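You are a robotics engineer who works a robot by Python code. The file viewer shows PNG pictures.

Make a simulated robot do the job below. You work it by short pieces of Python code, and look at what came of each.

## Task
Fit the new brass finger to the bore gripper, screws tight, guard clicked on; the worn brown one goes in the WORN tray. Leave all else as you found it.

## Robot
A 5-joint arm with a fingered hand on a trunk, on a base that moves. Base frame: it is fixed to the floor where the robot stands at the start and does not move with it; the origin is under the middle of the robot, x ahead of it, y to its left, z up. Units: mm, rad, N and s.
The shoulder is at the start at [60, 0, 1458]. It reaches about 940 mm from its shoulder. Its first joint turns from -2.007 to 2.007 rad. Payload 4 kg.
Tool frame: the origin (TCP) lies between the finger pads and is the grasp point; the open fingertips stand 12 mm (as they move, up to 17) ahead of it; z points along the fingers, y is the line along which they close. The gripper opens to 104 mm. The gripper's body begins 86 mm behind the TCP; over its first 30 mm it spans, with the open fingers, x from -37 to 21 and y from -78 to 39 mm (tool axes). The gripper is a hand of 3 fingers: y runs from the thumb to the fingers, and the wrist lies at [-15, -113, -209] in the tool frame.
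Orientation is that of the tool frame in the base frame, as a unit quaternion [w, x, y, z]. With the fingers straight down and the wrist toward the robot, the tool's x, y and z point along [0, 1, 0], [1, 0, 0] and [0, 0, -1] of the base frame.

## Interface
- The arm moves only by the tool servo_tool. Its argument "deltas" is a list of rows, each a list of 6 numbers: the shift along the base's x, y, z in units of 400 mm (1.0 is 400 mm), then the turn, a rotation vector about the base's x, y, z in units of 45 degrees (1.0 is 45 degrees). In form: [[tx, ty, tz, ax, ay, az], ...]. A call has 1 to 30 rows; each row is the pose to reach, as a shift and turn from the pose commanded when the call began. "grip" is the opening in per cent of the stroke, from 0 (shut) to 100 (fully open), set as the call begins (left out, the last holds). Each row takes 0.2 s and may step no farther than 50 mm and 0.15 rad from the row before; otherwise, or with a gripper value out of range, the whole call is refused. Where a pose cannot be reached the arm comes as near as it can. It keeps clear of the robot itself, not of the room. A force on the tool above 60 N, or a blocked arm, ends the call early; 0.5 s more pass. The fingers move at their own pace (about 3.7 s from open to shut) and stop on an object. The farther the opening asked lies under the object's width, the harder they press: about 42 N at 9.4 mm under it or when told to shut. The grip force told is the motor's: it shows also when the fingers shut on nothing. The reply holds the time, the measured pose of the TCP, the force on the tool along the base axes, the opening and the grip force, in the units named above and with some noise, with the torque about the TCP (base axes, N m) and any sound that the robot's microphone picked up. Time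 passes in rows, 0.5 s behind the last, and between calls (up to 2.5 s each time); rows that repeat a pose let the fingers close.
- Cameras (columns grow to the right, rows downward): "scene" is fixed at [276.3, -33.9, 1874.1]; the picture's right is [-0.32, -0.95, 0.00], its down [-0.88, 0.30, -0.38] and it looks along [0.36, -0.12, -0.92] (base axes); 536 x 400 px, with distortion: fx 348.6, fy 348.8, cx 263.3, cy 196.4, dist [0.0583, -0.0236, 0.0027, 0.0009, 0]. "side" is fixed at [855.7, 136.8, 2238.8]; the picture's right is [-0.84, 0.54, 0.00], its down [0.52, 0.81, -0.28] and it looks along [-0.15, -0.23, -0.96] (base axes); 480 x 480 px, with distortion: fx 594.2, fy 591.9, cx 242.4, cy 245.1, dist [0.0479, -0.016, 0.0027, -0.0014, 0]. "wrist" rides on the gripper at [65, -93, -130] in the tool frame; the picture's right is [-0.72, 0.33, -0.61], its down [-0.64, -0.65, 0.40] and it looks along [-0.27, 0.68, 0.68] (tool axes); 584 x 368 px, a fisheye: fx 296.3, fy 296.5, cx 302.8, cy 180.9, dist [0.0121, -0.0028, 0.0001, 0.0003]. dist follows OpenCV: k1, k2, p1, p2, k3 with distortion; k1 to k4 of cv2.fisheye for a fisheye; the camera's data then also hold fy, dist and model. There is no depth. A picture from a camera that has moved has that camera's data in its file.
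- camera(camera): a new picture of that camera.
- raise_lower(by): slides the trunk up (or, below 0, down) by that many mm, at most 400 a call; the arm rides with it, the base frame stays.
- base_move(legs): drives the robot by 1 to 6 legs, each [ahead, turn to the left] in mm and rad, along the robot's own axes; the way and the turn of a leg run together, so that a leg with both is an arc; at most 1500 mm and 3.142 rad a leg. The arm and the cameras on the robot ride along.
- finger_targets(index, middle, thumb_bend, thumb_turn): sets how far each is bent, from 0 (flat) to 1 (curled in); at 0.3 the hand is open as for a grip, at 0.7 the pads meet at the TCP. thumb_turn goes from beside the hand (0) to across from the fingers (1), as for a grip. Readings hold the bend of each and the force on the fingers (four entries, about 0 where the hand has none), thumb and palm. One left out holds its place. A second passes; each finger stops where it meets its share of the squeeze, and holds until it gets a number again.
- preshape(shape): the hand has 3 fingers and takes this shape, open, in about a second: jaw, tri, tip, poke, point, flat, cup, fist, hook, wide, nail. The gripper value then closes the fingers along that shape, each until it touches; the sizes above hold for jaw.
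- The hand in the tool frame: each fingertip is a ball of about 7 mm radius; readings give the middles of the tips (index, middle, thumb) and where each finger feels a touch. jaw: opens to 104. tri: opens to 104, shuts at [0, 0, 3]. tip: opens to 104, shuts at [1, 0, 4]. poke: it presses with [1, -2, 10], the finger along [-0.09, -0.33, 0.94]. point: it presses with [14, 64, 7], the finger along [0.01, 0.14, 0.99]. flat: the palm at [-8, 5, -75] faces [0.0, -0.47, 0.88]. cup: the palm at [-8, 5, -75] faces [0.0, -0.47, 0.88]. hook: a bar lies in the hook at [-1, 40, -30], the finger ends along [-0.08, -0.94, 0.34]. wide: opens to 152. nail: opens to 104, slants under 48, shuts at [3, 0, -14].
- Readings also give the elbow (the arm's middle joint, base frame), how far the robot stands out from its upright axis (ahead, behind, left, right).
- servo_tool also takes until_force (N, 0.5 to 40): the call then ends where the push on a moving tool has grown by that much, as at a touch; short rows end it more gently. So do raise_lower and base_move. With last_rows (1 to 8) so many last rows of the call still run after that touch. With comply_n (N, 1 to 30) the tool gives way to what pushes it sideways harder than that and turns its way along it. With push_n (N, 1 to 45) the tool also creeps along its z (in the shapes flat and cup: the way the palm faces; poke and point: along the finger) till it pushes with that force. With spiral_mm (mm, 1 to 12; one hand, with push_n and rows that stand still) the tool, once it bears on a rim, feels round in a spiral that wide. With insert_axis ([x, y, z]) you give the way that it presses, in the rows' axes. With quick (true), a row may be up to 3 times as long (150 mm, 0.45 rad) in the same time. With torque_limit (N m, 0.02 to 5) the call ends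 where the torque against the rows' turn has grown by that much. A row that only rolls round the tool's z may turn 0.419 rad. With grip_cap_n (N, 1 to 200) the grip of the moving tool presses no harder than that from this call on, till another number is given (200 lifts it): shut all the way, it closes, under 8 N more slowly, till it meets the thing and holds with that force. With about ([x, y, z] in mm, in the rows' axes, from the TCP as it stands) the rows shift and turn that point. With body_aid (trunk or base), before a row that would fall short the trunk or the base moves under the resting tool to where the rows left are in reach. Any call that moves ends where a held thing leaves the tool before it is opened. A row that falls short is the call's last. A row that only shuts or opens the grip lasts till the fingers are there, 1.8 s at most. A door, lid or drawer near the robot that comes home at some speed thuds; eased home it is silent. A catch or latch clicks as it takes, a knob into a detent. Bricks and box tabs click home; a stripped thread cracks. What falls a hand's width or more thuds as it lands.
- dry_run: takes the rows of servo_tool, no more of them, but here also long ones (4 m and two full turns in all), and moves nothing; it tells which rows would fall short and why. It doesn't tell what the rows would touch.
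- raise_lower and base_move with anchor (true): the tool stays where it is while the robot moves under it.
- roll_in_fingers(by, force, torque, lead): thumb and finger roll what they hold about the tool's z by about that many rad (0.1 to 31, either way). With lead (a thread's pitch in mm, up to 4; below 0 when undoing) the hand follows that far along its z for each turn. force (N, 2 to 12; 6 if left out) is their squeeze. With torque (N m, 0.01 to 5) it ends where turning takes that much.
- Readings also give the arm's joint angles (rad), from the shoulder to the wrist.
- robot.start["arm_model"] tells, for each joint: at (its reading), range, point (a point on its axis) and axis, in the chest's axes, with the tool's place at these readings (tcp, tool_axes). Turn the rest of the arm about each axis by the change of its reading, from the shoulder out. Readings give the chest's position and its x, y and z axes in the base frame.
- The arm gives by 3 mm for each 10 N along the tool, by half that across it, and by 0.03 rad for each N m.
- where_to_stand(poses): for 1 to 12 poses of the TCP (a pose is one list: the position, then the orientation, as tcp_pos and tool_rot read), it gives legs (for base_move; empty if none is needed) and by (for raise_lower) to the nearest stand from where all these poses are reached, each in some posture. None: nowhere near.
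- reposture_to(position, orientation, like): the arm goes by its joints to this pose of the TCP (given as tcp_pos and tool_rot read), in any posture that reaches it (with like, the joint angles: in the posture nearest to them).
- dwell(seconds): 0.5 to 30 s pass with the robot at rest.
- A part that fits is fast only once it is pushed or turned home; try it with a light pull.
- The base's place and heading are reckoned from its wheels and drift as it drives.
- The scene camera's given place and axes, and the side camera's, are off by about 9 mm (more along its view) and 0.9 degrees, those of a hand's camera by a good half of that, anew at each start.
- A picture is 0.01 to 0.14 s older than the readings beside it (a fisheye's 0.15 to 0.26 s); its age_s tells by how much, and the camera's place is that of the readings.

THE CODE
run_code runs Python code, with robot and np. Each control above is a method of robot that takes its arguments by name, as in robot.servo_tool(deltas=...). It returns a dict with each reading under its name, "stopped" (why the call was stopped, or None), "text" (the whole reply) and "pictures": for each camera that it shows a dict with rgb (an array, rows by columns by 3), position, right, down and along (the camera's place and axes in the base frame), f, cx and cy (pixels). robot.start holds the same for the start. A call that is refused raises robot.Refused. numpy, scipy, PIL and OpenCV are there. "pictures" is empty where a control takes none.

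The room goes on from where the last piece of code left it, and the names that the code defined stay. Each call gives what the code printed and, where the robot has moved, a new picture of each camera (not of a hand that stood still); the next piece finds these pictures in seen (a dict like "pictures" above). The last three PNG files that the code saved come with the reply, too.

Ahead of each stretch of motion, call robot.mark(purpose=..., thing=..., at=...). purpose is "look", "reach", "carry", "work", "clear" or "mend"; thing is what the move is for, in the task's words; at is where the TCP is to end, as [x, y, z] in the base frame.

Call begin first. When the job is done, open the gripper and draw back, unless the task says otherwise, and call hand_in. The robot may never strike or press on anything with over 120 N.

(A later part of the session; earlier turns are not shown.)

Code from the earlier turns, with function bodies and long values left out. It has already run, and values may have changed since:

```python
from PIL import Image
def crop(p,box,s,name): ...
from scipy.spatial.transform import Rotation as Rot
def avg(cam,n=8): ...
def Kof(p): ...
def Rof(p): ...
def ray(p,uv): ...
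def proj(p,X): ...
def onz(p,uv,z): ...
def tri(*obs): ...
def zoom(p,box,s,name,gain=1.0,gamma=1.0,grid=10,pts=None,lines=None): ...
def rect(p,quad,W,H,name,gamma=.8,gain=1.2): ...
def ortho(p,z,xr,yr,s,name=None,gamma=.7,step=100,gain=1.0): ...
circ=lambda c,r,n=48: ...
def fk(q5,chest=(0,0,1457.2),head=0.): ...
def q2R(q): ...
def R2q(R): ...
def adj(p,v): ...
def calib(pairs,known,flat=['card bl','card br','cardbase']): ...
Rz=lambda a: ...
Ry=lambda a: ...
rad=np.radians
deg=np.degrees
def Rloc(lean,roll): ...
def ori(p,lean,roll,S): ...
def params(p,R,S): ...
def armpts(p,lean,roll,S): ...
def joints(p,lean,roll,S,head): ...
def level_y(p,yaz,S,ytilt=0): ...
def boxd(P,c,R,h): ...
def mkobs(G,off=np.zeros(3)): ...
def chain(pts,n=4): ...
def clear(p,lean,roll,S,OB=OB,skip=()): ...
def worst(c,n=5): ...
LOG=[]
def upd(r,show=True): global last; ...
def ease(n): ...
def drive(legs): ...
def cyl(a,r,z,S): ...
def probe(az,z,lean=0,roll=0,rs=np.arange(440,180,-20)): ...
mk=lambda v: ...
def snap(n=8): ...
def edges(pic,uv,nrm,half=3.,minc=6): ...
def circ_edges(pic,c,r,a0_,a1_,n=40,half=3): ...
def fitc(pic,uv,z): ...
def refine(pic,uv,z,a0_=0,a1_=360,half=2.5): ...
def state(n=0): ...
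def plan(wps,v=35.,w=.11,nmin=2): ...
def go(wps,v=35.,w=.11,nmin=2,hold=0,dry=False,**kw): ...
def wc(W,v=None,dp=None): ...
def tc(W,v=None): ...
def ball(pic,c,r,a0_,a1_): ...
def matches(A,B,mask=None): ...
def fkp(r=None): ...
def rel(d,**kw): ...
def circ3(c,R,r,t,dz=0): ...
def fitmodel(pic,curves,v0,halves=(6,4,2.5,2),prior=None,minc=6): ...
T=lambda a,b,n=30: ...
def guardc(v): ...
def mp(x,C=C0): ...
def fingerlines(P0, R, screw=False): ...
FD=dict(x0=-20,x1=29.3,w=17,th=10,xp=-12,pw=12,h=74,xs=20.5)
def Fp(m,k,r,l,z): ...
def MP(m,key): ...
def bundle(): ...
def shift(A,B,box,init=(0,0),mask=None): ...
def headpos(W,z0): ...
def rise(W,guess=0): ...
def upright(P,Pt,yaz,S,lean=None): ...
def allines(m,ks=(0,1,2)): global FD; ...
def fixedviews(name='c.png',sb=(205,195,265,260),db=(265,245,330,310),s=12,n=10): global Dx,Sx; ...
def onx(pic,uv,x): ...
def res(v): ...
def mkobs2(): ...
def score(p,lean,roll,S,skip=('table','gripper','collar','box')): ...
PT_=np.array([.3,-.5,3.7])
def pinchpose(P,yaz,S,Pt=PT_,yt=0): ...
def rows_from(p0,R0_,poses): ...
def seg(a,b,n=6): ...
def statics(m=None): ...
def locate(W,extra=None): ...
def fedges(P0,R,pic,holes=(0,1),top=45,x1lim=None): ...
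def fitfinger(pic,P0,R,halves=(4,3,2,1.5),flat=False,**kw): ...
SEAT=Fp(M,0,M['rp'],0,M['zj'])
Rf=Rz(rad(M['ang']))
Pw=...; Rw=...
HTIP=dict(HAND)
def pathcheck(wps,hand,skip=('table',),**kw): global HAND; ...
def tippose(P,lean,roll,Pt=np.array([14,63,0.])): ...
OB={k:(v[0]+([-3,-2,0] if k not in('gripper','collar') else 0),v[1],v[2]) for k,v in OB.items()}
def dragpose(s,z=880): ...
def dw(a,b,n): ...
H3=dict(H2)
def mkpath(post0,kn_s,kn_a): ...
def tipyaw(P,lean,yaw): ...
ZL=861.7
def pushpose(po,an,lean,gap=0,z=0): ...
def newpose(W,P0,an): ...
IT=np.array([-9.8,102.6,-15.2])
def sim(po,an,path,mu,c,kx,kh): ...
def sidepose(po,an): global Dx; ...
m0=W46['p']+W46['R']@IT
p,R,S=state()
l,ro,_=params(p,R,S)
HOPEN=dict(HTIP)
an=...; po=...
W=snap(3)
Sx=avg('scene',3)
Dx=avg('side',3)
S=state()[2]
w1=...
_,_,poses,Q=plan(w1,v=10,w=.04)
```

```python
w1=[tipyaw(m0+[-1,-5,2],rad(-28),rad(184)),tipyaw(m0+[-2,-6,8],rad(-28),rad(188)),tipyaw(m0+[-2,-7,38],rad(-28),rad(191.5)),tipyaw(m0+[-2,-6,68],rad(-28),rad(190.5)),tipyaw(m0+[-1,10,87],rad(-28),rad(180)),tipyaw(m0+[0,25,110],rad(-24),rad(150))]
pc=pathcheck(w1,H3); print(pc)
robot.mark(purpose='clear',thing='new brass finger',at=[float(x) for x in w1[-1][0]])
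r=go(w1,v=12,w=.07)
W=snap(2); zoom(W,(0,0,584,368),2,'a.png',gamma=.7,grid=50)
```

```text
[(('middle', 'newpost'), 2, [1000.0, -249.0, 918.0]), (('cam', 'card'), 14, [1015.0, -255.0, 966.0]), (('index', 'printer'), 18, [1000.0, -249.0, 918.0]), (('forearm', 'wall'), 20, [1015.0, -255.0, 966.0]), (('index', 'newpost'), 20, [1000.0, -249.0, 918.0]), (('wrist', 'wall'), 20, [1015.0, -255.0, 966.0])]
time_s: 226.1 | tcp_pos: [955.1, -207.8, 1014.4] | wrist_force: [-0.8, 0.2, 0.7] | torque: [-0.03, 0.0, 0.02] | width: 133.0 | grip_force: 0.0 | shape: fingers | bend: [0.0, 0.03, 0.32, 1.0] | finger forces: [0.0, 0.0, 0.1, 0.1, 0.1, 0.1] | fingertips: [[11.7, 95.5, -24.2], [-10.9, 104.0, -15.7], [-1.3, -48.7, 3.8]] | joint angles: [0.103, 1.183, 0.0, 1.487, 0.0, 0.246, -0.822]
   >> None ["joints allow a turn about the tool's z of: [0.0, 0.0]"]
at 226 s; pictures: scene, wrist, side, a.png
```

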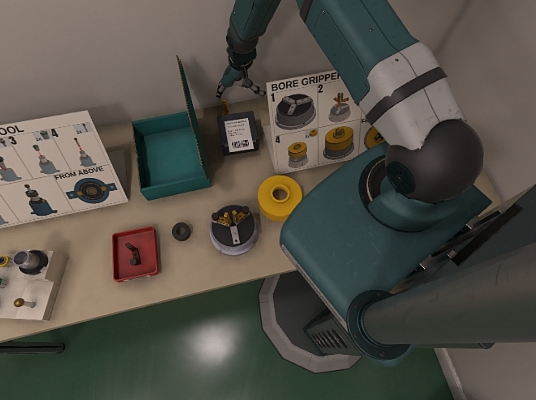

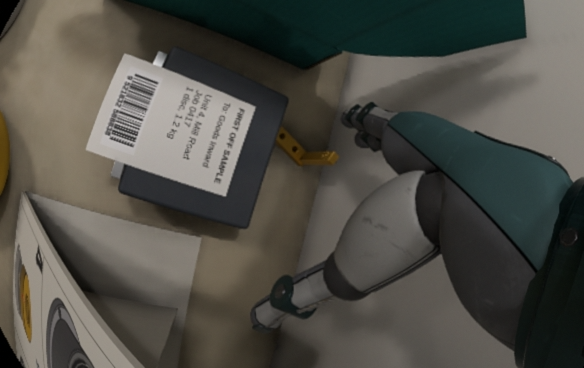

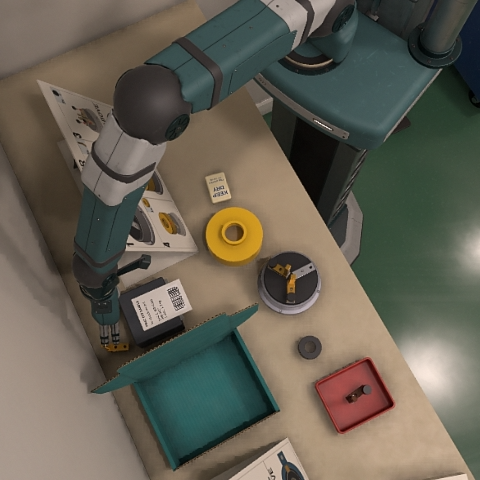

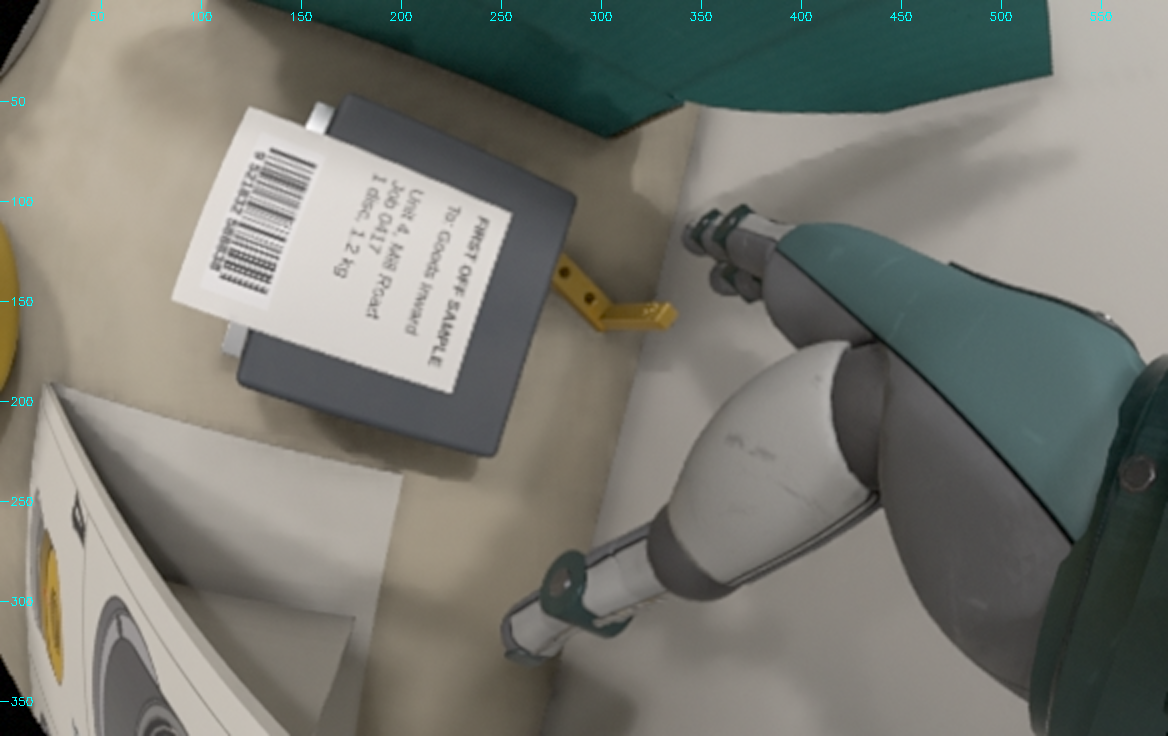

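```python
W=snap(3); Wn1=W
ph=po+15.5*np.array([np.cos(an),np.sin(an)])
Pn,an1,po1=newpose(W,ph,an)
Pn2,Rn2,m,k=fitfinger(wc(W),Pn,Rz(an1),flat=True)
print(Pn2,deg(np.arctan2(Rn2[1,0],Rn2[0,0])),m,k, Pn2+Rn2@np.array([-15.5,0,55]))
c=wc(W)
a=zoom(W,(265,115,350,175),9,None,gamma=.6); b=zoom(W,(265,115,350,175),9,None,gamma=.6,lines=[proj(c,l) for l in fingerlines(Pn2,Rn2)])
Image.fromarray(np.hstack([a,b])).save('a.png')
```

```text
pin hole [1015.9 -135.1] post [1029.4 -142.7] yaw 150.7 0.22 29
[1015.732 -135.173  861.697] 150.07425202259182 0.14754719882863476 80 [1029.165 -142.91   916.696]
at 226 s; pictures: a.png
```

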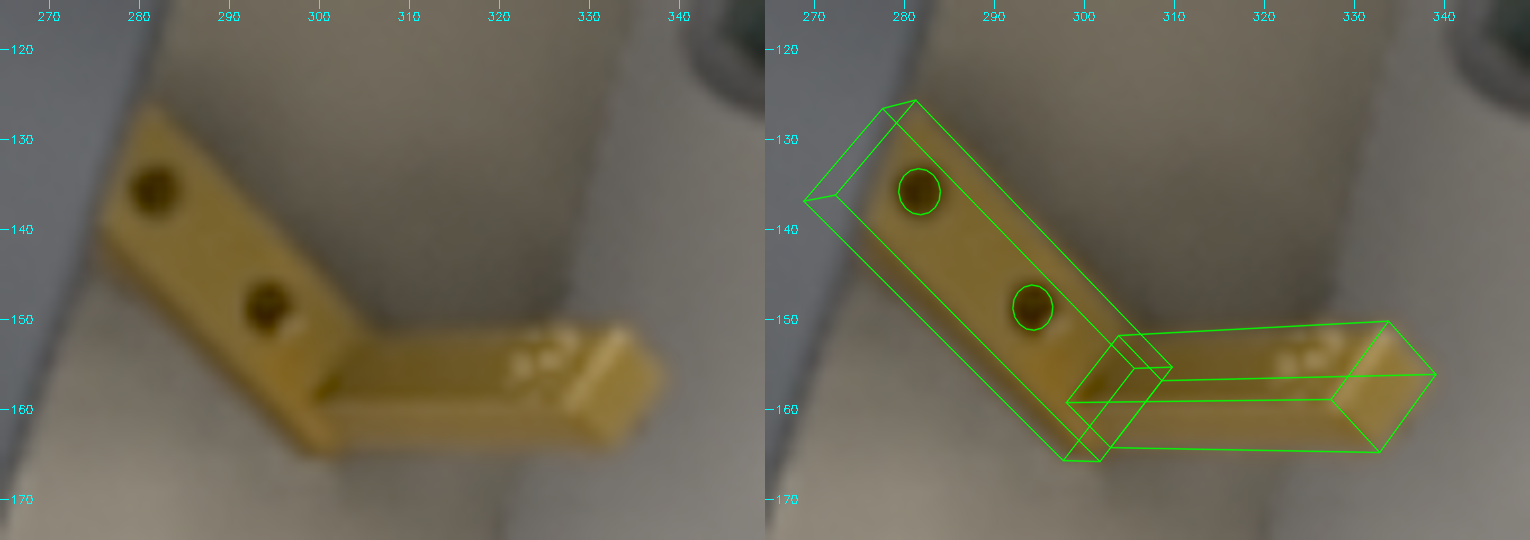

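```python
an=np.arctan2(Rn2[1,0],Rn2[0,0]); po=(Pn2+Rn2@np.array([-15.5,0,55]))[:2]
print(OB['newpost'])
S=state()[2]
tS=pinchpose(SEAT+Rf@np.array([-15.5,0,55]),np.arctan2(Rf[1,0],Rf[0,0])-np.pi/2,S); RS=ori(*tS,S)[0]
print('seat',tS, 'up in tool',RS[2])
for a_ in [150,145,140,135,132,128]:
    t=pinchpose(np.r_[po,ZL+55],rad(a_)-np.pi/2,S); R=ori(*t,S)[0]
    Rp=RS@R.T@Rz(rad(a_))
    HAND=HTIP; c=clear(*t,S,OB,('table','newpost'))[0]
    print(a_,t[0].round(1),np.round(t[1:],3),'toe up deg at seat',deg(np.arcsin(Rp[2,0])).round(1),worst(c,4))
print({k:v.round() for k,v in HTIP.items() if k in('index','middle','thumb')})
```

```text
(array([1027.3, -146.8,  896. ]), array([[-0.819, -0.574,  0.   ],
       [ 0.574, -0.819,  0.   ],
       [ 0.   ,  0.   ,  1.   ]]), array([ 4.3,  5.7, 33.7]))
seat (array([587.016, -49.657, 989.826]), np.float64(0.08090892446892958), np.float64(-0.5592355380659971)) up in tool [-0.353 -0.    -0.936]
150 [1027.5 -141.4  919.7] [ 0.289 -0.981] toe up deg at seat 21.3 [(('thumb', 'printer'), 10), (('forearm', 'card'), 16), (('index', 'wall'), 19), (('cam', 'label'), 22)]
145 [1027.9 -141.4  919.9] [ 0.208 -0.853] toe up deg at seat 14.0 [(('thumb', 'printer'), 16), (('index', 'wall'), 18), (('forearm', 'card'), 19), (('middle', 'wall'), 20)]
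140 [1028.3 -141.6  920.1] [ 0.148 -0.736] toe up deg at seat 7.9 [(('middle', 'wall'), 15), (('index', 'wall'), 16), (('forearm', 'card'), 18), (('thumb', 'printer'), 20)]
135 [1028.7 -141.7  920.2] [ 0.102 -0.624] toe up deg at seat 2.8 [(('middle', 'wall'), 10), (('index', 'wall'), 13), (('forearm', 'card'), 18), (('palm', 'wall'), 18)]
132 [1028.9 -141.8  920.3] [ 0.081 -0.559] toe up deg at seat -0.0 [(('middle', 'wall'), 8), (('index', 'wall'), 10), (('palm', 'wall'), 14), (('forearm', 'card'), 18)]
128 [1029.1 -142.   920.3] [ 0.057 -0.473] toe up deg at seat -3.5 [(('middle', 'wall'), 5), (('index', 'wall'), 6), (('palm', 'wall'), 8), (('forearm', 'card'), 18)]
{'index': array([[ 10.,  25., -78.,   9.],
       [  9.,  29., -66.,   9.],
       [  8.,  32., -55.,   9.],
       [  6.,  36., -44.,   9.],
       [  5.,  40., -32.,   8.],
       [  4.,  37., -26.,   8.],
       [  4.,  34., -20.,   8.],
       [  3.,  30., -13.,   8.],
       [  2.,  27.,  -7.,   8.],
       [  2.,  25.,  -4.,   8.],
       [  1.,  22.,  -2.,   8.],
       [  0.,  20.,   1.,   7.],
       [  0.,  18.,   4.,   7.]]), 'middle': array([[-16.,  25., -78.,   9.],
       [-15.,  25., -66.,   9.],
       [-14.,  26., -55.,   9.],
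       [-14.,  26., -44.,   9.],
       [-13.,  26., -32.,   8.],
       [-12.,  20., -30.,   8.],
       [-12.,  13., -28.,   8.],
       [-11.,   6., -27.,   8.],
       [-10.,   0., -25.,   8.],
       [-10.,  -1., -30.,   8.],
       [ -9.,  -2., -36.,   8.],
       [ -8.,  -3., -42.,   7.],
       [ -8.,  -4., -47.,   7.]]), 'thumb': array([[ 10., -45., -95.,  16.],
       [  8., -44., -85.,  16.],
       [  7., -42., -75.,  15.],
       [  6., -41., -65.,  14.],
       [  4., -40., -55.,  14.],
       [  3., -37., -45.,  13.],
       [  2., -34., -36.,  12.],
       [  1., -31., -26.,  10.],
       [  0., -28., -16.,   9.],
       [  0., -26., -11.,   9.],
       [  0., -24.,  -6.,   8.],
       [  0., -21.,  -2.,   8.],
       [  0., -19.,   3.,   8.]])}
at 226 s; pictures: none, as the robot has not moved
```

```python
OB['newpost']=(np.r_[po,896.],Rz(an),OB['newpost'][2])
tP=pinchpose(np.r_[po,ZL+55],rad(147.5)-np.pi/2,S)
w2=[((990,-160,1000),-.12,-.82),((1010,-145,982),.15,-.88),(tP[0]+[-2,0,30],tP[1],tP[2])]
print(tP); pc=pathcheck(w2,HTIP); print(pc); po_=pathcheck(w2[:2],HOPEN); print(po_)
HAND=HOPEN; p,R,S=state(); print(worst(clear(p,*params(p,R,S)[:2],S,OB,('table',))[0],3))
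if pc[0][1]>=10 and po_[0][1]>=0:
    robot.mark(purpose='reach',thing='new brass finger',at=[float(x) for x in tP[0]])
    upd(robot.preshape(shape='tip'))
    r=go(w2,v=9,w=.05,grip=22,grip_cap_n=8)
    W=snap(3); Wn2=W
    Pn3,Rn3,m,k=fitfinger(wc(W),Pn2,Rn2,flat=True); print(Pn3,deg(np.arctan2(Rn3[1,0],Rn3[0,0])),m,k, Pn3+Rn3@np.array([-15.5,0,55]))
    c=wc(W); u=proj(c,Pn3+Rn3@[-5,0,40]).astype(int); bx=(u[0]-60,u[1]-50,u[0]+70,u[1]+50)
    a=zoom(W,bx,6,None,gamma=.6); b=zoom(W,bx,6,None,gamma=.6,lines=[proj(c,l) for l in fingerlines(Pn3,Rn3)],pts=proj(tc(W),W['tips']))
    Image.fromarray(np.hstack([a,b])).save('a.png')
```

```text
(array([1027.709, -141.39 ,  919.798]), np.float64(0.2451157304796213), np.float64(-0.9157107502661225))
[(('index', 'newpost'), 14, [1026.0, -141.0, 950.0]), (('thumb', 'newpost'), 14, [1026.0, -141.0, 950.0]), (('index', 'wall'), 20, [1026.0, -141.0, 950.0]), (('forearm', 'card'), 21, [1026.0, -141.0, 950.0]), (('middle', 'wall'), 26, [1026.0, -141.0, 950.0]), (('wrist', 'card'), 31, [1026.0, -141.0, 950.0])]
[(('index', 'wall'), 18, [1010.0, -145.0, 982.0]), (('index', 'ears'), 33, [1010.0, -145.0, 982.0]), (('palm', 'ears'), 35, [1010.0, -145.0, 982.0]), (('forearm', 'card'), 36, [1010.0, -145.0, 982.0]), (('middle', 'wall'), 37, [1010.0, -145.0, 982.0]), (('palm', 'lid'), 38, [1010.0, -145.0, 982.0])]
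[(('thumb', 'card'), 44), (('index', 'printer'), 47), (('wrist', 'card'), 55)]
time_s: 227.0 | tcp_pos: [954.9, -207.8, 1014.5] | wrist_force: [0.7, 0.0, 0.8] | torque: [-0.03, -0.02, 0.03] | width: 93.8 | grip_force: 0.0 | shape: tip | bend: [0.31, 0.9, 0.33, 0.97] | finger forces: [0.0, 0.1, 0.0, 0.1, 0.1, 0.1] | fingertips: [[-0.2, 59.3, 2.3], [-9.6, -2.9, -42.0], [0.8, -59.1, 2.7]] | joint angles: [0.103, 1.183, 0.0, 1.487, 0.0, 0.246, -0.822]
time_s: 231.1 | tcp_pos: [1026.5, -141.4, 948.9] | wrist_force: [0.1, 0.1, 0.8] | torque: [-0.05, -0.01, -0.01] | width: 21.4 | grip_force: 0.0 | shape: tip | bend: [0.61, 0.93, 0.62, 1.0] | finger forces: [0.0, 0.0, 0.0, 0.1, 0.1, 0.0] | fingertips: [[0.5, 17.5, 4.6], [-8.9, -4.3, -47.2], [-0.7, -19.2, 3.2]] | joint angles: [0.023, 1.461, 0.0, 1.435, 0.0, -0.644, -0.913]
   >> None ["joints allow a turn about the tool's z of: [0.0, 0.0]"]
[1015.496 -135.981  861.696] 149.50428980491336 0.11939477641130383 29 [1028.851 -143.863  916.694]
at 231 s; pictures: scene, wrist, side, a.png
```

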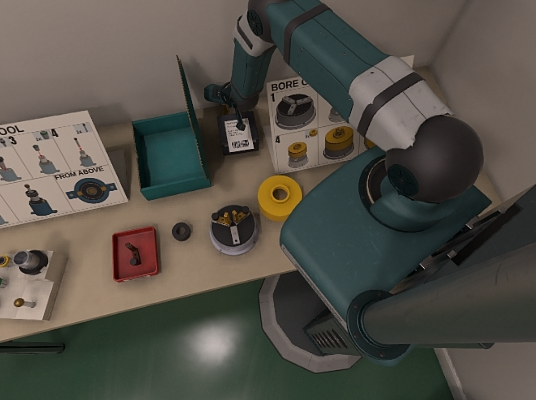

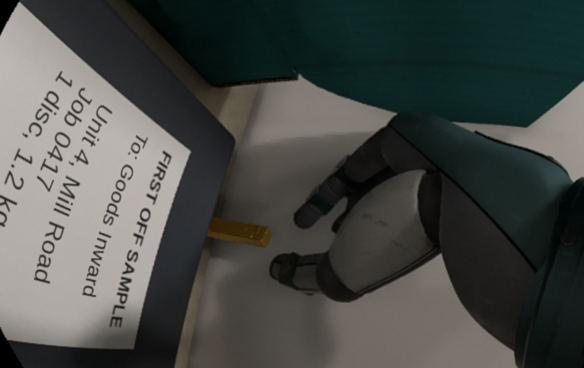

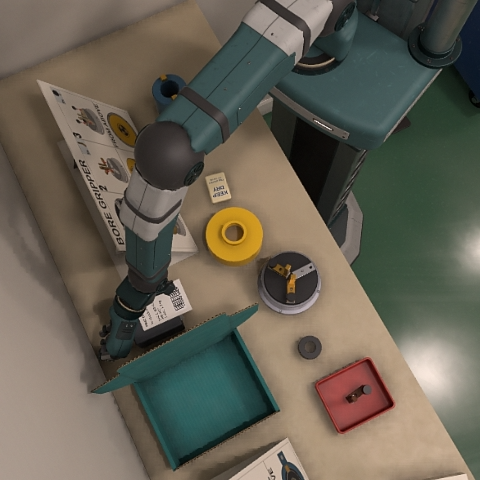

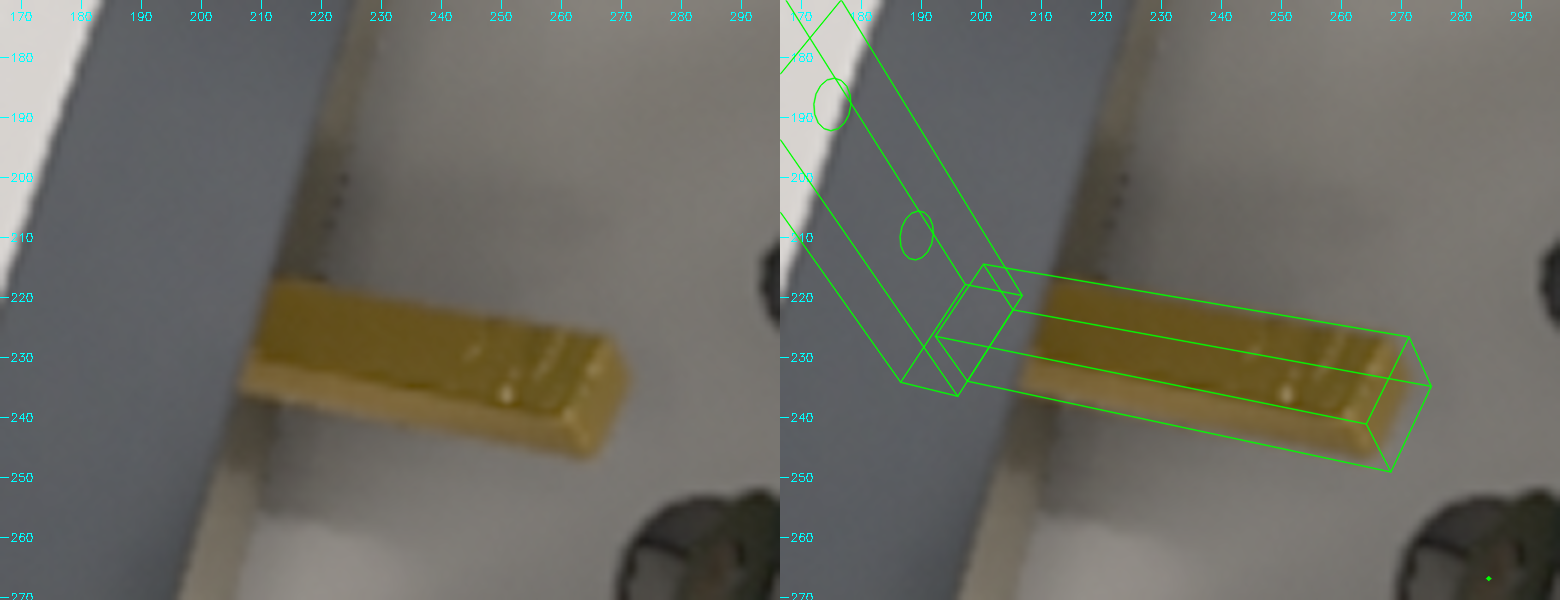

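```python
c1,c2=wc(Wn1),wc(Wn2); print(c1['position'],c2['position'])
f=FD; pw=f['pw']/2
corn=np.array([[f['xp'],-pw,0],[f['x0'],-pw,0],[f['x0'],pw,0],[f['xp'],pw,0]])
for c in (c1,c2): print(proj(c,Pn2+(corn+[0,0,f['h']])@Rn2.T).round(1))
def postedges(P0,R,pic,zlo=25,h=None):
    h=h or f['h']; cam=R.T@(pic['position']-P0); s=np.sign(cam[1])
    C=[seg((f['xp'],-s*pw,zlo),(f['xp'],-s*pw,h-16),8),seg((f['xp'],s*pw,zlo),(f['xp'],s*pw,h-16),8),seg((f['x0'],s*pw,zlo),(f['x0'],s*pw,h-3),10),seg((f['x0'],-pw+2,h),(f['x0'],pw-2,h),6),seg((f['x0']+2,-s*pw,h),(f['xp']-2,-s*pw,h),4)]
    return [P0+c@R.T for c in C]
res=[]
for dz in [-4,-2,0,2]:
    out=[]
    for c in (c1,c2):
        v,m,k=fitmodel(c,lambda v:postedges(np.r_[v,ZL+dz],Rn2,c),Pn2[:2]+([-2.5,1] if c is c2 else [0,0])+dz*(c['position'][:2]-po)/(c['position'][2]-929),halves=(4,3,2,1.5),minc=3)
        out.append((Rn2[:2,:2].T@(v-Pn2[:2])).round(2)); out.append((round(m,2),k))
    print(dz,out)
a=zoom(Wn1,(310,142,345,172),20,None,gamma=.6); b=zoom(Wn2,(240,220,275,250),20,None,gamma=.6)
Image.fromarray(np.hstack([a,b])).save('a.png')
```

```text
[ 866.033 -180.445 1161.828] [ 864.097 -149.314 1011.979]
[[333.8 150.2]
 [339.  156.1]
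 [332.8 164.8]
 [327.4 158.9]]
[[271.8 225.2]
 [275.5 233.4]
 [268.9 247.7]
 [264.8 239.8]]
-4 [array([-2.03, -1.82]), (0.07, 36), array([-3.31, -1.09]), (0.17, 35)]
-2 [array([-0.94, -0.8 ]), (0.08, 36), array([0.05, 1.13]), (0.16, 32)]
0 [array([0.15, 0.2 ]), (0.09, 36), array([3.46, 3.27]), (0.17, 31)]
2 [array([1.25, 1.2 ]), (0.12, 36), array([6.86, 5.45]), (0.14, 25)]
at 231 s; pictures: a.png
```

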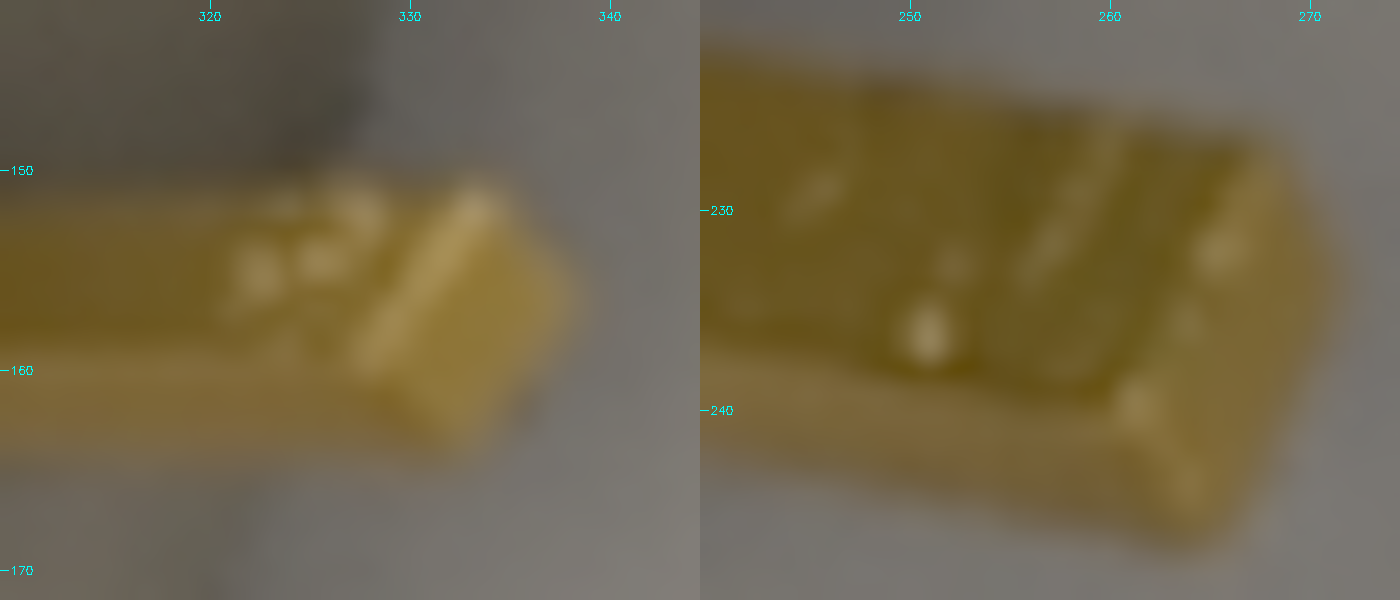

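```python
ZL2=ZL-2.3
po=(Pn2+Rn2@np.array([-16.6,0.3,0]))[:2]; print(po)
S=state()[2]
tP=pinchpose(np.r_[po,ZL2+55],rad(148.5)-np.pi/2,S)
print(tP,pathcheck([tP],HTIP))
r=go([tP],v=7,w=.05,until_force=3)
W=snap(3); Wn3=W
c=wc(W); Pn4=np.r_[po,ZL2]+Rn2@[15.5,0,0]
bx=(230,190,350,290)
a=zoom(W,bx,6,None,gamma=.6); b=zoom(W,bx,6,None,gamma=.6,lines=[proj(c,l) for l in fingerlines(Pn4,Rn2)],pts=proj(tc(W),W['tips']))
Image.fromarray(np.hstack([a,b])).save('a.png')
print([(Rn2.T@(W['p']+W['R']@t-np.r_[po,ZL2])).round(1) for t in W['tips']])
```

```text
[1029.969 -143.714]
(array([1028.411, -142.173,  917.438]), np.float64(0.2634913139557821), np.float64(-0.9438671453740812)) [(('thumb', 'newpost'), 5, [1028.0, -142.0, 917.0]), (('index', 'newpost'), 5, [1027.0, -142.0, 933.0]), (('middle', 'newpost'), 6, [1028.0, -142.0, 917.0]), (('thumb', 'printer'), 10, [1028.0, -142.0, 917.0]), (('forearm', 'card'), 17, [1028.0, -142.0, 917.0]), (('index', 'wall'), 18, [1028.0, -142.0, 917.0])]
time_s: 232.9 | tcp_pos: [1026.6, -143.0, 917.8] | wrist_force: [0.5, -0.5, -0.7] | torque: [-0.04, -0.01, -0.02] | width: 21.4 | grip_force: 0.0 | shape: tip | bend: [0.61, 0.93, 0.62, 1.0] | finger forces: [0.0, 0.0, 0.0, 0.1, 0.0, 0.0] | fingertips: [[0.5, 17.5, 4.6], [-8.9, -4.3, -47.2], [-0.7, -19.2, 3.2]] | joint angles: [0.021, 1.56, 0.0, 1.34, 0.0, -0.675, -0.944]
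   >> None ["joints allow a turn about the tool's z of: [0.0, 0.0]"]
[array([  0.3, -16.4,  54.6]), array([ 26.8,   4.9, 100.3]), array([ 1.2, 20.3, 56.3])]
at 233 s; pictures: scene, wrist, side, a.png
```

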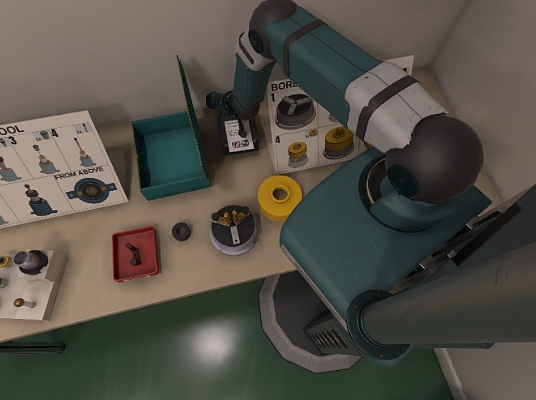

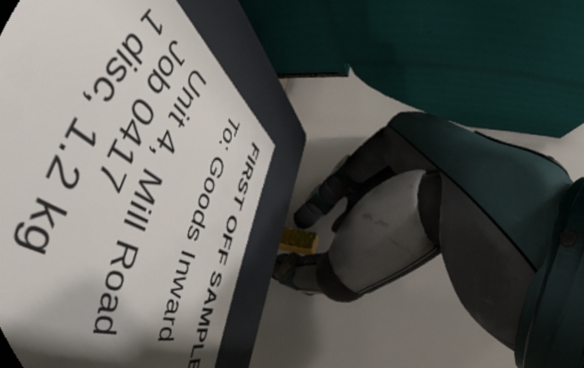

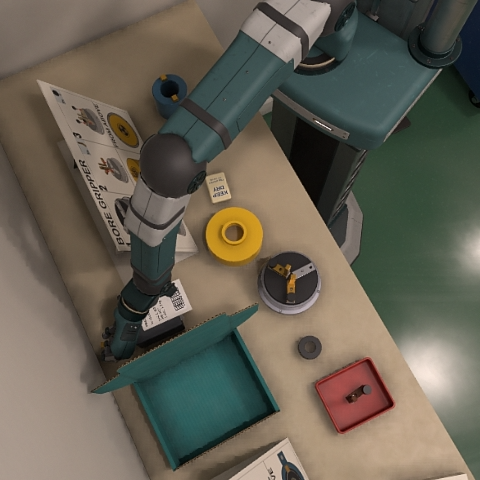

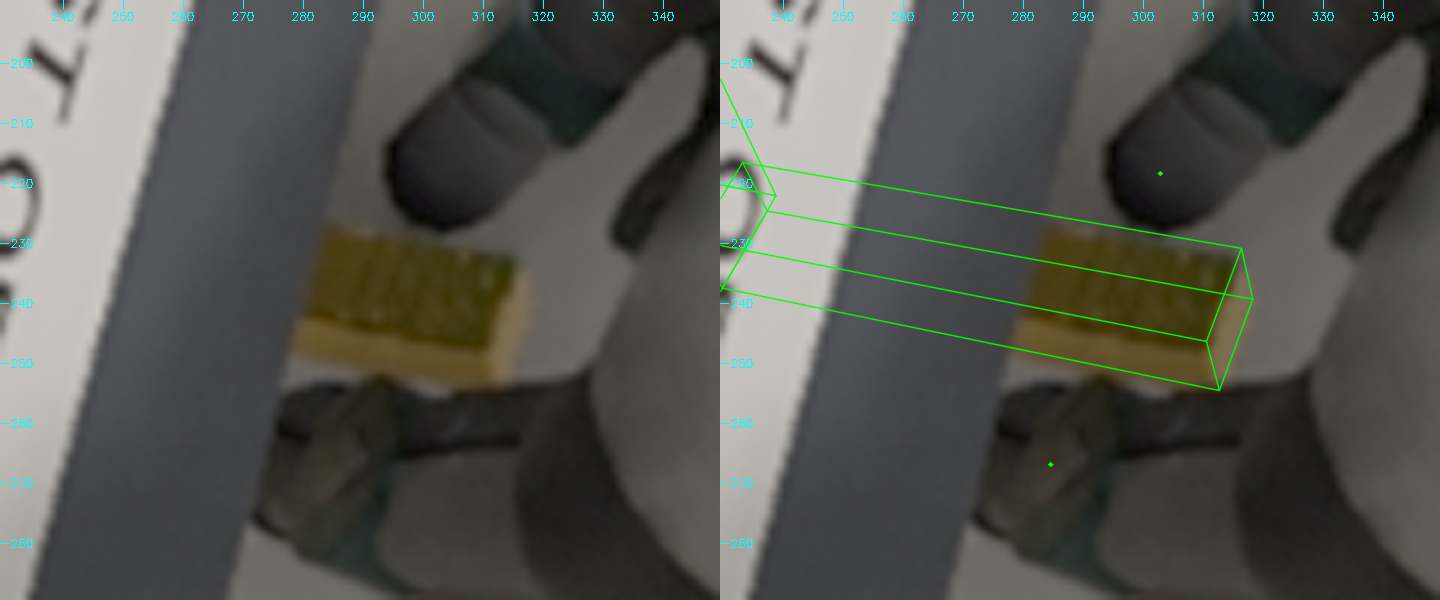

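```python
upd(robot.servo_tool(deltas=[[0]*6],grip=0,grip_cap_n=8))
W=snap(3); Wn4=W
c=wc(W)
a=zoom(Wn3,bx,6,None,gamma=.6); b=zoom(W,bx,6,None,gamma=.6,pts=proj(tc(W),W['tips']))
Image.fromarray(np.hstack([a,b])).save('a.png')
print([(Rn2.T@(W['p']+W['R']@t-np.r_[po,ZL2])).round(1) for t in W['tips']])
```

```text
time_s: 234.4 | tcp_pos: [1026.5, -142.8, 917.5] | wrist_force: [-0.7, -0.3, -0.4] | torque: [0.0, 0.01, 0.01] | width: 7.8 | grip_force: 8.3 | shape: tip | bend: [0.67, 0.97, 0.66, 1.0] | finger forces: [7.8, 0.1, 0.0, 0.1, 7.8, 0.0] | fingertips: [[1.5, 10.5, 4.5], [-8.3, -4.4, -52.9], [0.8, -11.6, 2.8]] | joint angles: [0.021, 1.562, 0.0, 1.34, 0.0, -0.674, -0.944]
   >> None ['mean force: [0.16, -0.03, 0.06]', 'touch: [[0.7, 5.0, 4.4], -, [0.6, -5.8, 3.3]]', "joints allow a turn about the tool's z of: [0.0, 0.0]"]
[array([ 1.5, -9.5, 53.7]), array([ 31.1,   4.7, 104. ]), array([ 2.6, 12.6, 55.4])]
at 234 s; pictures: scene, wrist, side, a.png
```

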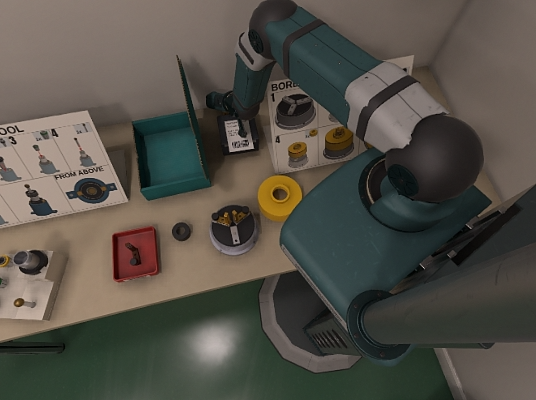

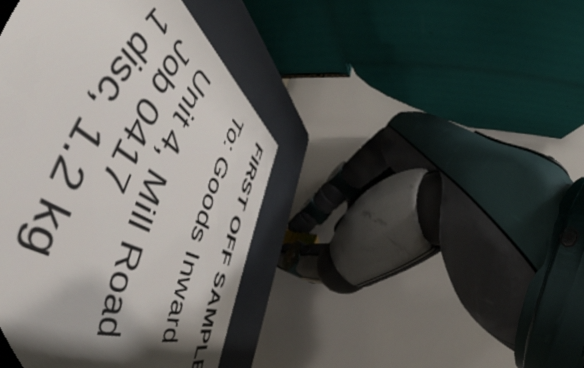

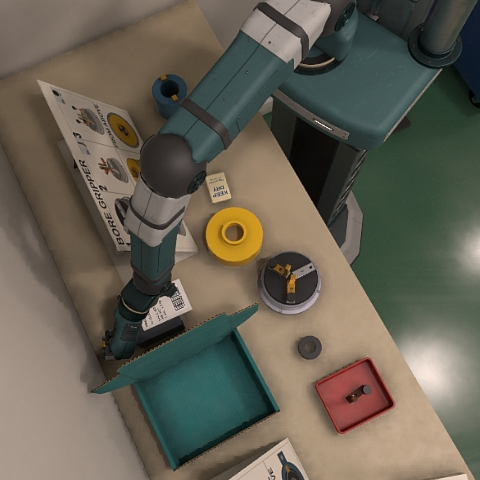

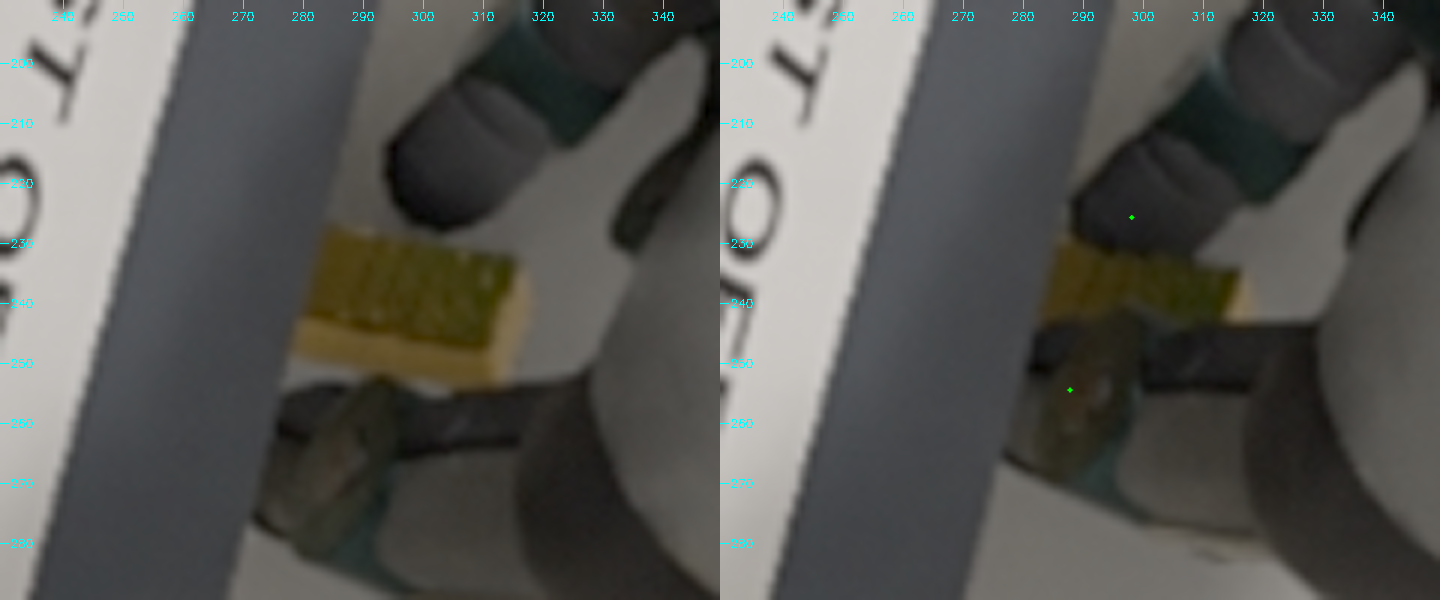

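```python
for i,l in enumerate(LOG):
    if 'touch' in l['text'] and l.get('shape')=='tip':
        t=[x for x in l['text'].split('\n') if x.startswith('touch')]
        print(i,l['time_s'],np.array(l['tcp_pos']).tolist(),l['width'],l['grip_force'],np.array(l['fingertips'])[[0,2]].tolist(),t)
print(Pw,Rw)
```

```text
13 36.9 [553.6, -47.4, 955.5] 16.0 9.4 [[-0.3, 13.6, 3.4], [-0.2, -15.9, 2.3]] ['touch: [[1.1, 8.7, 3.7], -, [-0.2, -11.3, 3.0]]']
16 72.3 [553.6, -47.6, 954.0] 16.0 6.6 [[1.0, 14.4, 3.7], [0.2, -16.9, 2.8]] ['touch: [[1.3, 9.2, 3.8], -, [0.7, -10.4, 3.1]]']
38 158.7 [586.3, -49.1, 993.3] 7.4 35.2 [[1.4, 9.8, 3.2], [0.7, -9.1, 2.5]] ['touch: [[0.8, 6.3, 3.6], -, [0.2, -4.8, 2.3]]']
39 160.3 [585.7, -48.9, 998.5] 7.4 34.9 [[1.4, 9.8, 3.2], [0.7, -9.1, 2.5]] ['touch: [[1.5, 6.5, 3.3], -, [-0.2, -5.1, 2.0]]']
40 161.7 [586.0, -50.8, 1010.5] 7.4 34.9 [[1.4, 9.8, 3.2], [0.7, -9.1, 2.5]] ['touch: [[1.2, 6.9, 3.1], -, [0.0, -5.1, 1.8]]']
41 163.5 [573.7, 30.3, 1028.8] 6.8 34.9 [[1.4, 9.8, 3.2], [0.7, -9.1, 2.5]] ['touch: [[0.8, 6.2, 3.1], -, [-0.1, -5.0, 1.6]]']
42 166.3 [631.0, 238.4, 943.8] 7.1 35.6 [[1.4, 9.8, 3.2], [0.7, -9.1, 2.5]] ['touch: [[0.8, 7.1, 3.2], -, [0.1, -4.7, 1.3]]']
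43 169.3 [630.9, 241.4, 926.4] 7.2 34.8 [[1.4, 9.8, 3.2], [1.5, -10.3, 1.9]] ['touch: [[0.7, 7.3, 3.3], -, [0.0, -4.6, 1.5]]']
71 234.4 [1026.5, -142.8, 917.5] 7.8 8.3 [[1.5, 10.5, 4.5], [0.8, -11.6, 2.8]] ['touch: [[0.7, 5.0, 4.4], -, [0.6, -5.8, 3.3]]']
[30.366 -1.941 54.13 ] [[ 0.969  0.001 -0.248]
 [ 0.006 -1.     0.019]
 [-0.247 -0.02  -0.969]]
at 234 s; pictures: none, as the robot has not moved
```

```python
p,R,S=state(); PTn=np.array([.7,-.5,3.8]); l0,r0,_=params(p,R,S); R0=ori(p,l0,r0,S)[0]
Pp=p+R0@PTn; ya0=np.arctan2(R0[1,1],R0[0,1]); print(Pp,deg(ya0)+90,R0[2,1])
OB.pop('newpost',None)
w3=[pinchpose(Pp+np.array([-2.5,-.5,-.2])*s,ya0+(rad(133-90)-ya0)*s,S,Pt=PTn) for s in (.25,.5,.75,1)]
pc=pathcheck(w3,HTIP); print(pc)
robot.mark(purpose='carry',thing='new brass finger',at=[float(x) for x in tS[0]])
r=go(w3,v=7,w=.06)
W=snap(3); Wn5=W
c=wc(W); Pq=W['p']+W['R']@PTn; yq=np.arctan2(W['R'][1,1],W['R'][0,1])+np.pi/2; print(deg(yq))
Pn5=np.r_[Pq[:2],ZL2]+Rz(yq)@[15.5,0,0]
bx=(200,170,350,290)
a=zoom(W,bx,5,None,gamma=.6); b=zoom(W,bx,5,None,gamma=.6,lines=[proj(c,l) for l in fingerlines(Pn5,Rz(yq))],pts=proj(tc(W),W['tips']))
Image.fromarray(np.hstack([a,b])).save('a.png')
```

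```text
[1027.861 -144.207  914.131] 148.57856589318868 0.0025290118592641475
[(('thumb', 'printer'), 10, [1026.0, -143.0, 918.0]), (('middle', 'wall'), 12, [1025.0, -144.0, 918.0]), (('index', 'wall'), 15, [1025.0, -144.0, 918.0]), (('forearm', 'card'), 16, [1025.0, -144.0, 918.0]), (('palm', 'wall'), 19, [1025.0, -144.0, 918.0]), (('wrist', 'card'), 26, [1026.0, -143.0, 918.0])]
time_s: 236.3 | tcp_pos: [1025.0, -142.3, 917.1] | wrist_force: [0.2, 0.9, 1.5] | torque: [-0.01, -0.05, 0.01] | width: 7.7 | grip_force: 8.1 | shape: tip | bend: [0.67, 1.0, 0.66, 1.0] | finger forces: [8.1, 0.0, 0.1, 0.0, 7.9, 0.0] | fingertips: [[1.5, 10.5, 4.5], [-8.5, -3.2, -59.1], [0.8, -11.6, 2.8]] | joint angles: [0.042, 1.517, 0.0, 1.281, 0.0, -0.394, -0.581]
   >> None ['touch: [[1.0, 4.2, 4.7], -, [0.4, -6.7, 3.2]]', "joints allow a turn about the tool's z of: [0.0, 0.0]"]
133.11194008939205
at 236 s; pictures: scene, wrist, side, a.png
```

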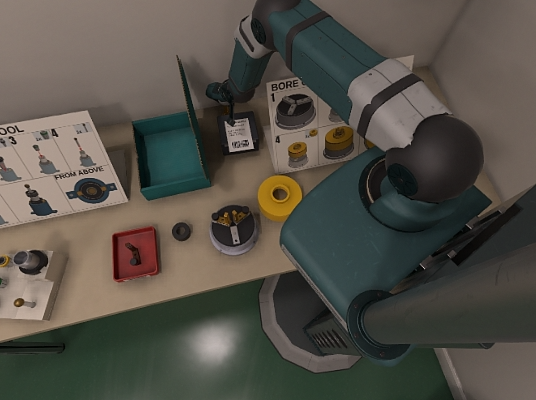

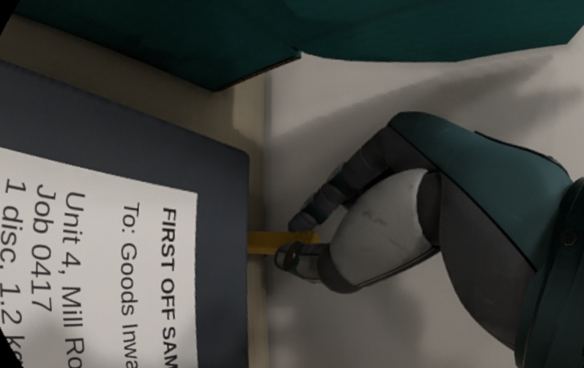

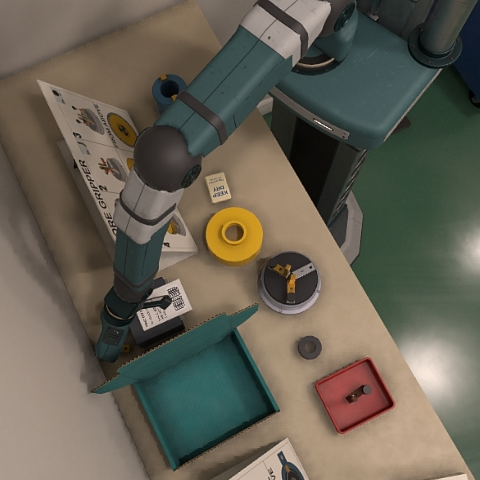

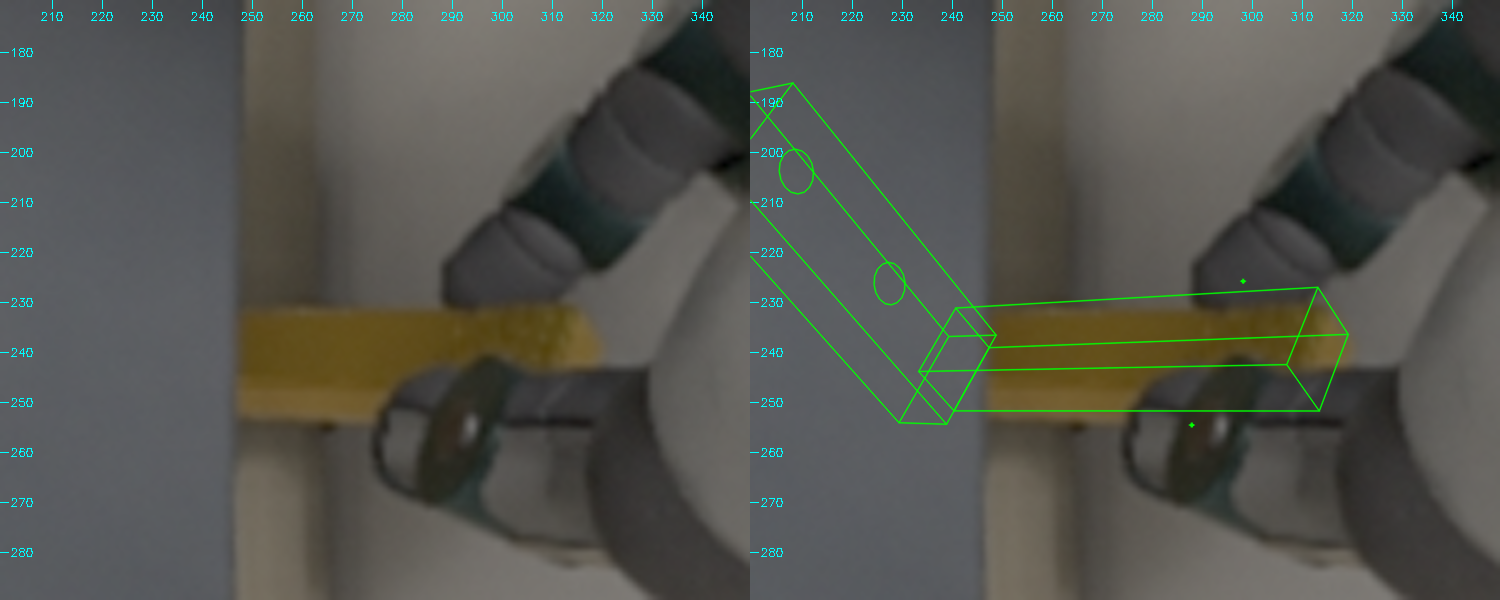

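```python
def fitpost(W,yc,zlo=14,zhi=34,x0=-1):
    c=tc(W); Rt=W['R'].T@Rz(np.arctan2(W['R'][1,1],W['R'][0,1])+np.pi/2)
    def mk(v):
        Rr=Rt@Rot.from_rotvec([0,v[2],0]).as_matrix()
        return np.array([.7,yc,3.9])+Rr@np.array([15.5+v[0],0,-55+v[1]]),Rr
    def cv(v):
        P0,Rr=mk(v); h=f['h']
        C=[seg((f['xp'],-pw,zlo+6),(f['xp'],-pw,48),12),seg((f['xp'],pw,zlo+12),(f['xp'],pw,zhi+10),8),seg((f['x0'],pw,zlo+4),(f['x0'],pw,zhi+2),10),seg((f['x0']+1.5,-pw,h),(f['xp']-1.5,-pw,h),5)]
        return [P0+k@Rr.T for k in C]
    v,m,k=fitmodel(c,cv,[x0,0,0],halves=(4,3,2,1.5),minc=3)
    return v,m,k,mk(v)
for yc in (-.5,-1.2):
    v,m,k,(Pt5,Rt5)=fitpost(Wn5,yc); print(yc,v.round(3),m,k)
c=tc(Wn5)
zoom(Wn5,(230,205,335,275),12,'a.png',gamma=.55,lines=[proj(c,l) for l in fingerlines(Pt5,Rt5)],pts=proj(c,np.array([[1.0,4.2,4.7],[.4,-6.7,3.2]])));
```

```text
-0.5 [-2.545  1.036 -0.041] 0.15133164767840948 29
-1.2 [-1.809  1.625 -0.049] 0.10654375069723568 28
at 236 s; pictures: a.png
```

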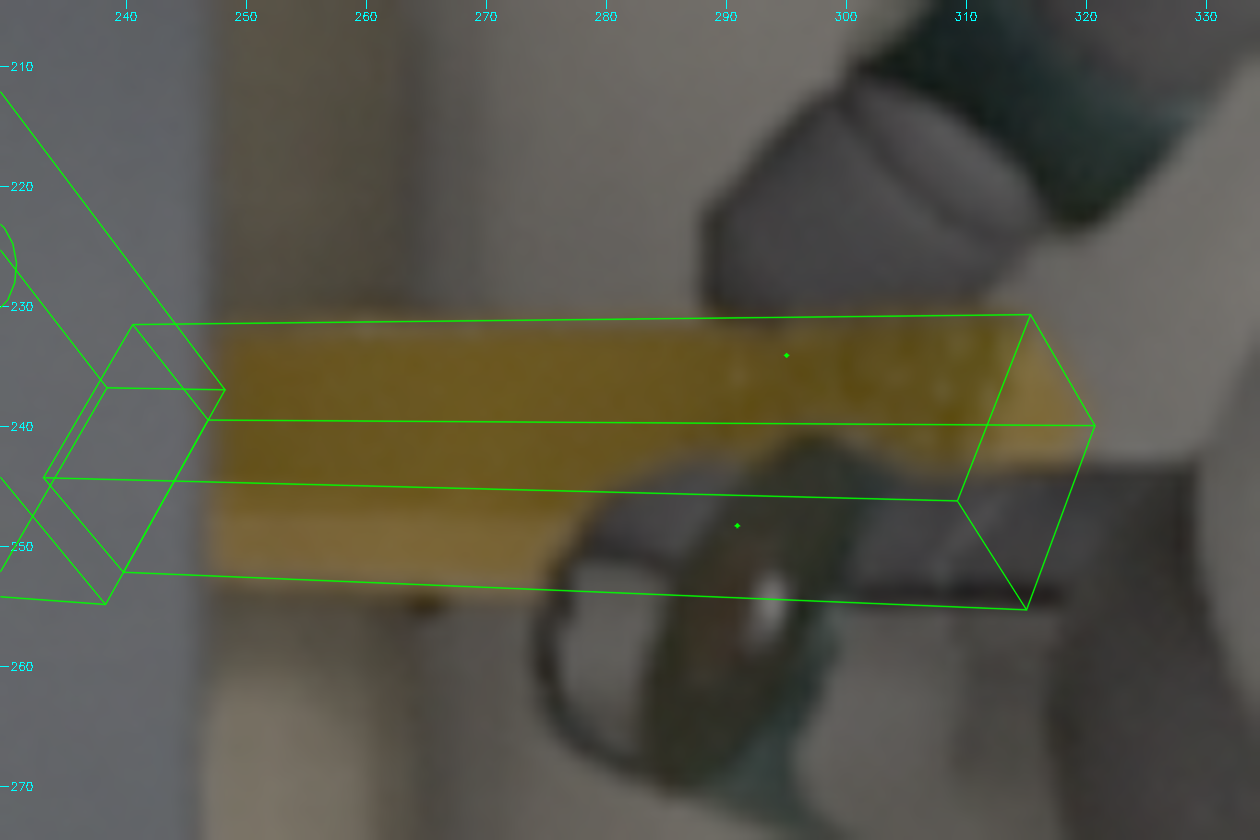

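```python
Dx=avg('side',6); a=zoom(Dx,(95,325,145,370),14,None,gamma=.55)
Wn5=snap(5); b=zoom(Wn5,(240,215,330,260),14,None,gamma=.55,gain=1.5)
Image.fromarray(np.hstack([a,b])).save('a.png')
im=Wn5['flt']; print(im[226:258,252:262].mean(1).round())
c=tc(Wn5); print(Rt5.T@(c['position']-Pt5)); c3=wc(Wn3); print(Rn2.T@(c3['position']-Pn4)); print(Rn2.T@(c2['position']-Pn4))
```

```text
[[30. 26. 20.]
 [30. 26. 19.]
 [30. 26. 19.]
 [29. 24. 17.]
 [30. 25. 16.]
 [39. 31. 17.]
 [47. 36. 16.]
 [49. 35. 10.]
 [50. 34.  7.]
 [50. 34.  6.]
 [50. 34.  6.]
 [50. 34.  6.]
 [50. 34.  6.]
 [50. 34.  6.]
 [50. 34.  6.]
 [50. 34.  6.]
 [50. 34.  6.]
 [50. 34.  6.]
 [50. 34.  5.]
 [52. 36.  6.]
 [55. 38.  8.]
 [58. 40. 10.]
 [64. 46. 15.]
 [66. 46. 16.]
 [66. 46. 16.]
 [65. 47. 18.]
 [62. 46. 22.]
 [51. 39. 21.]
 [37. 30. 17.]
 [31. 26. 18.]
 [31. 28. 20.]
 [33. 29. 22.]]
[101.862  93.089 148.882]
[124.93   91.728 116.576]
[125.47   87.59  152.581]
at 236 s; pictures: a.png
```

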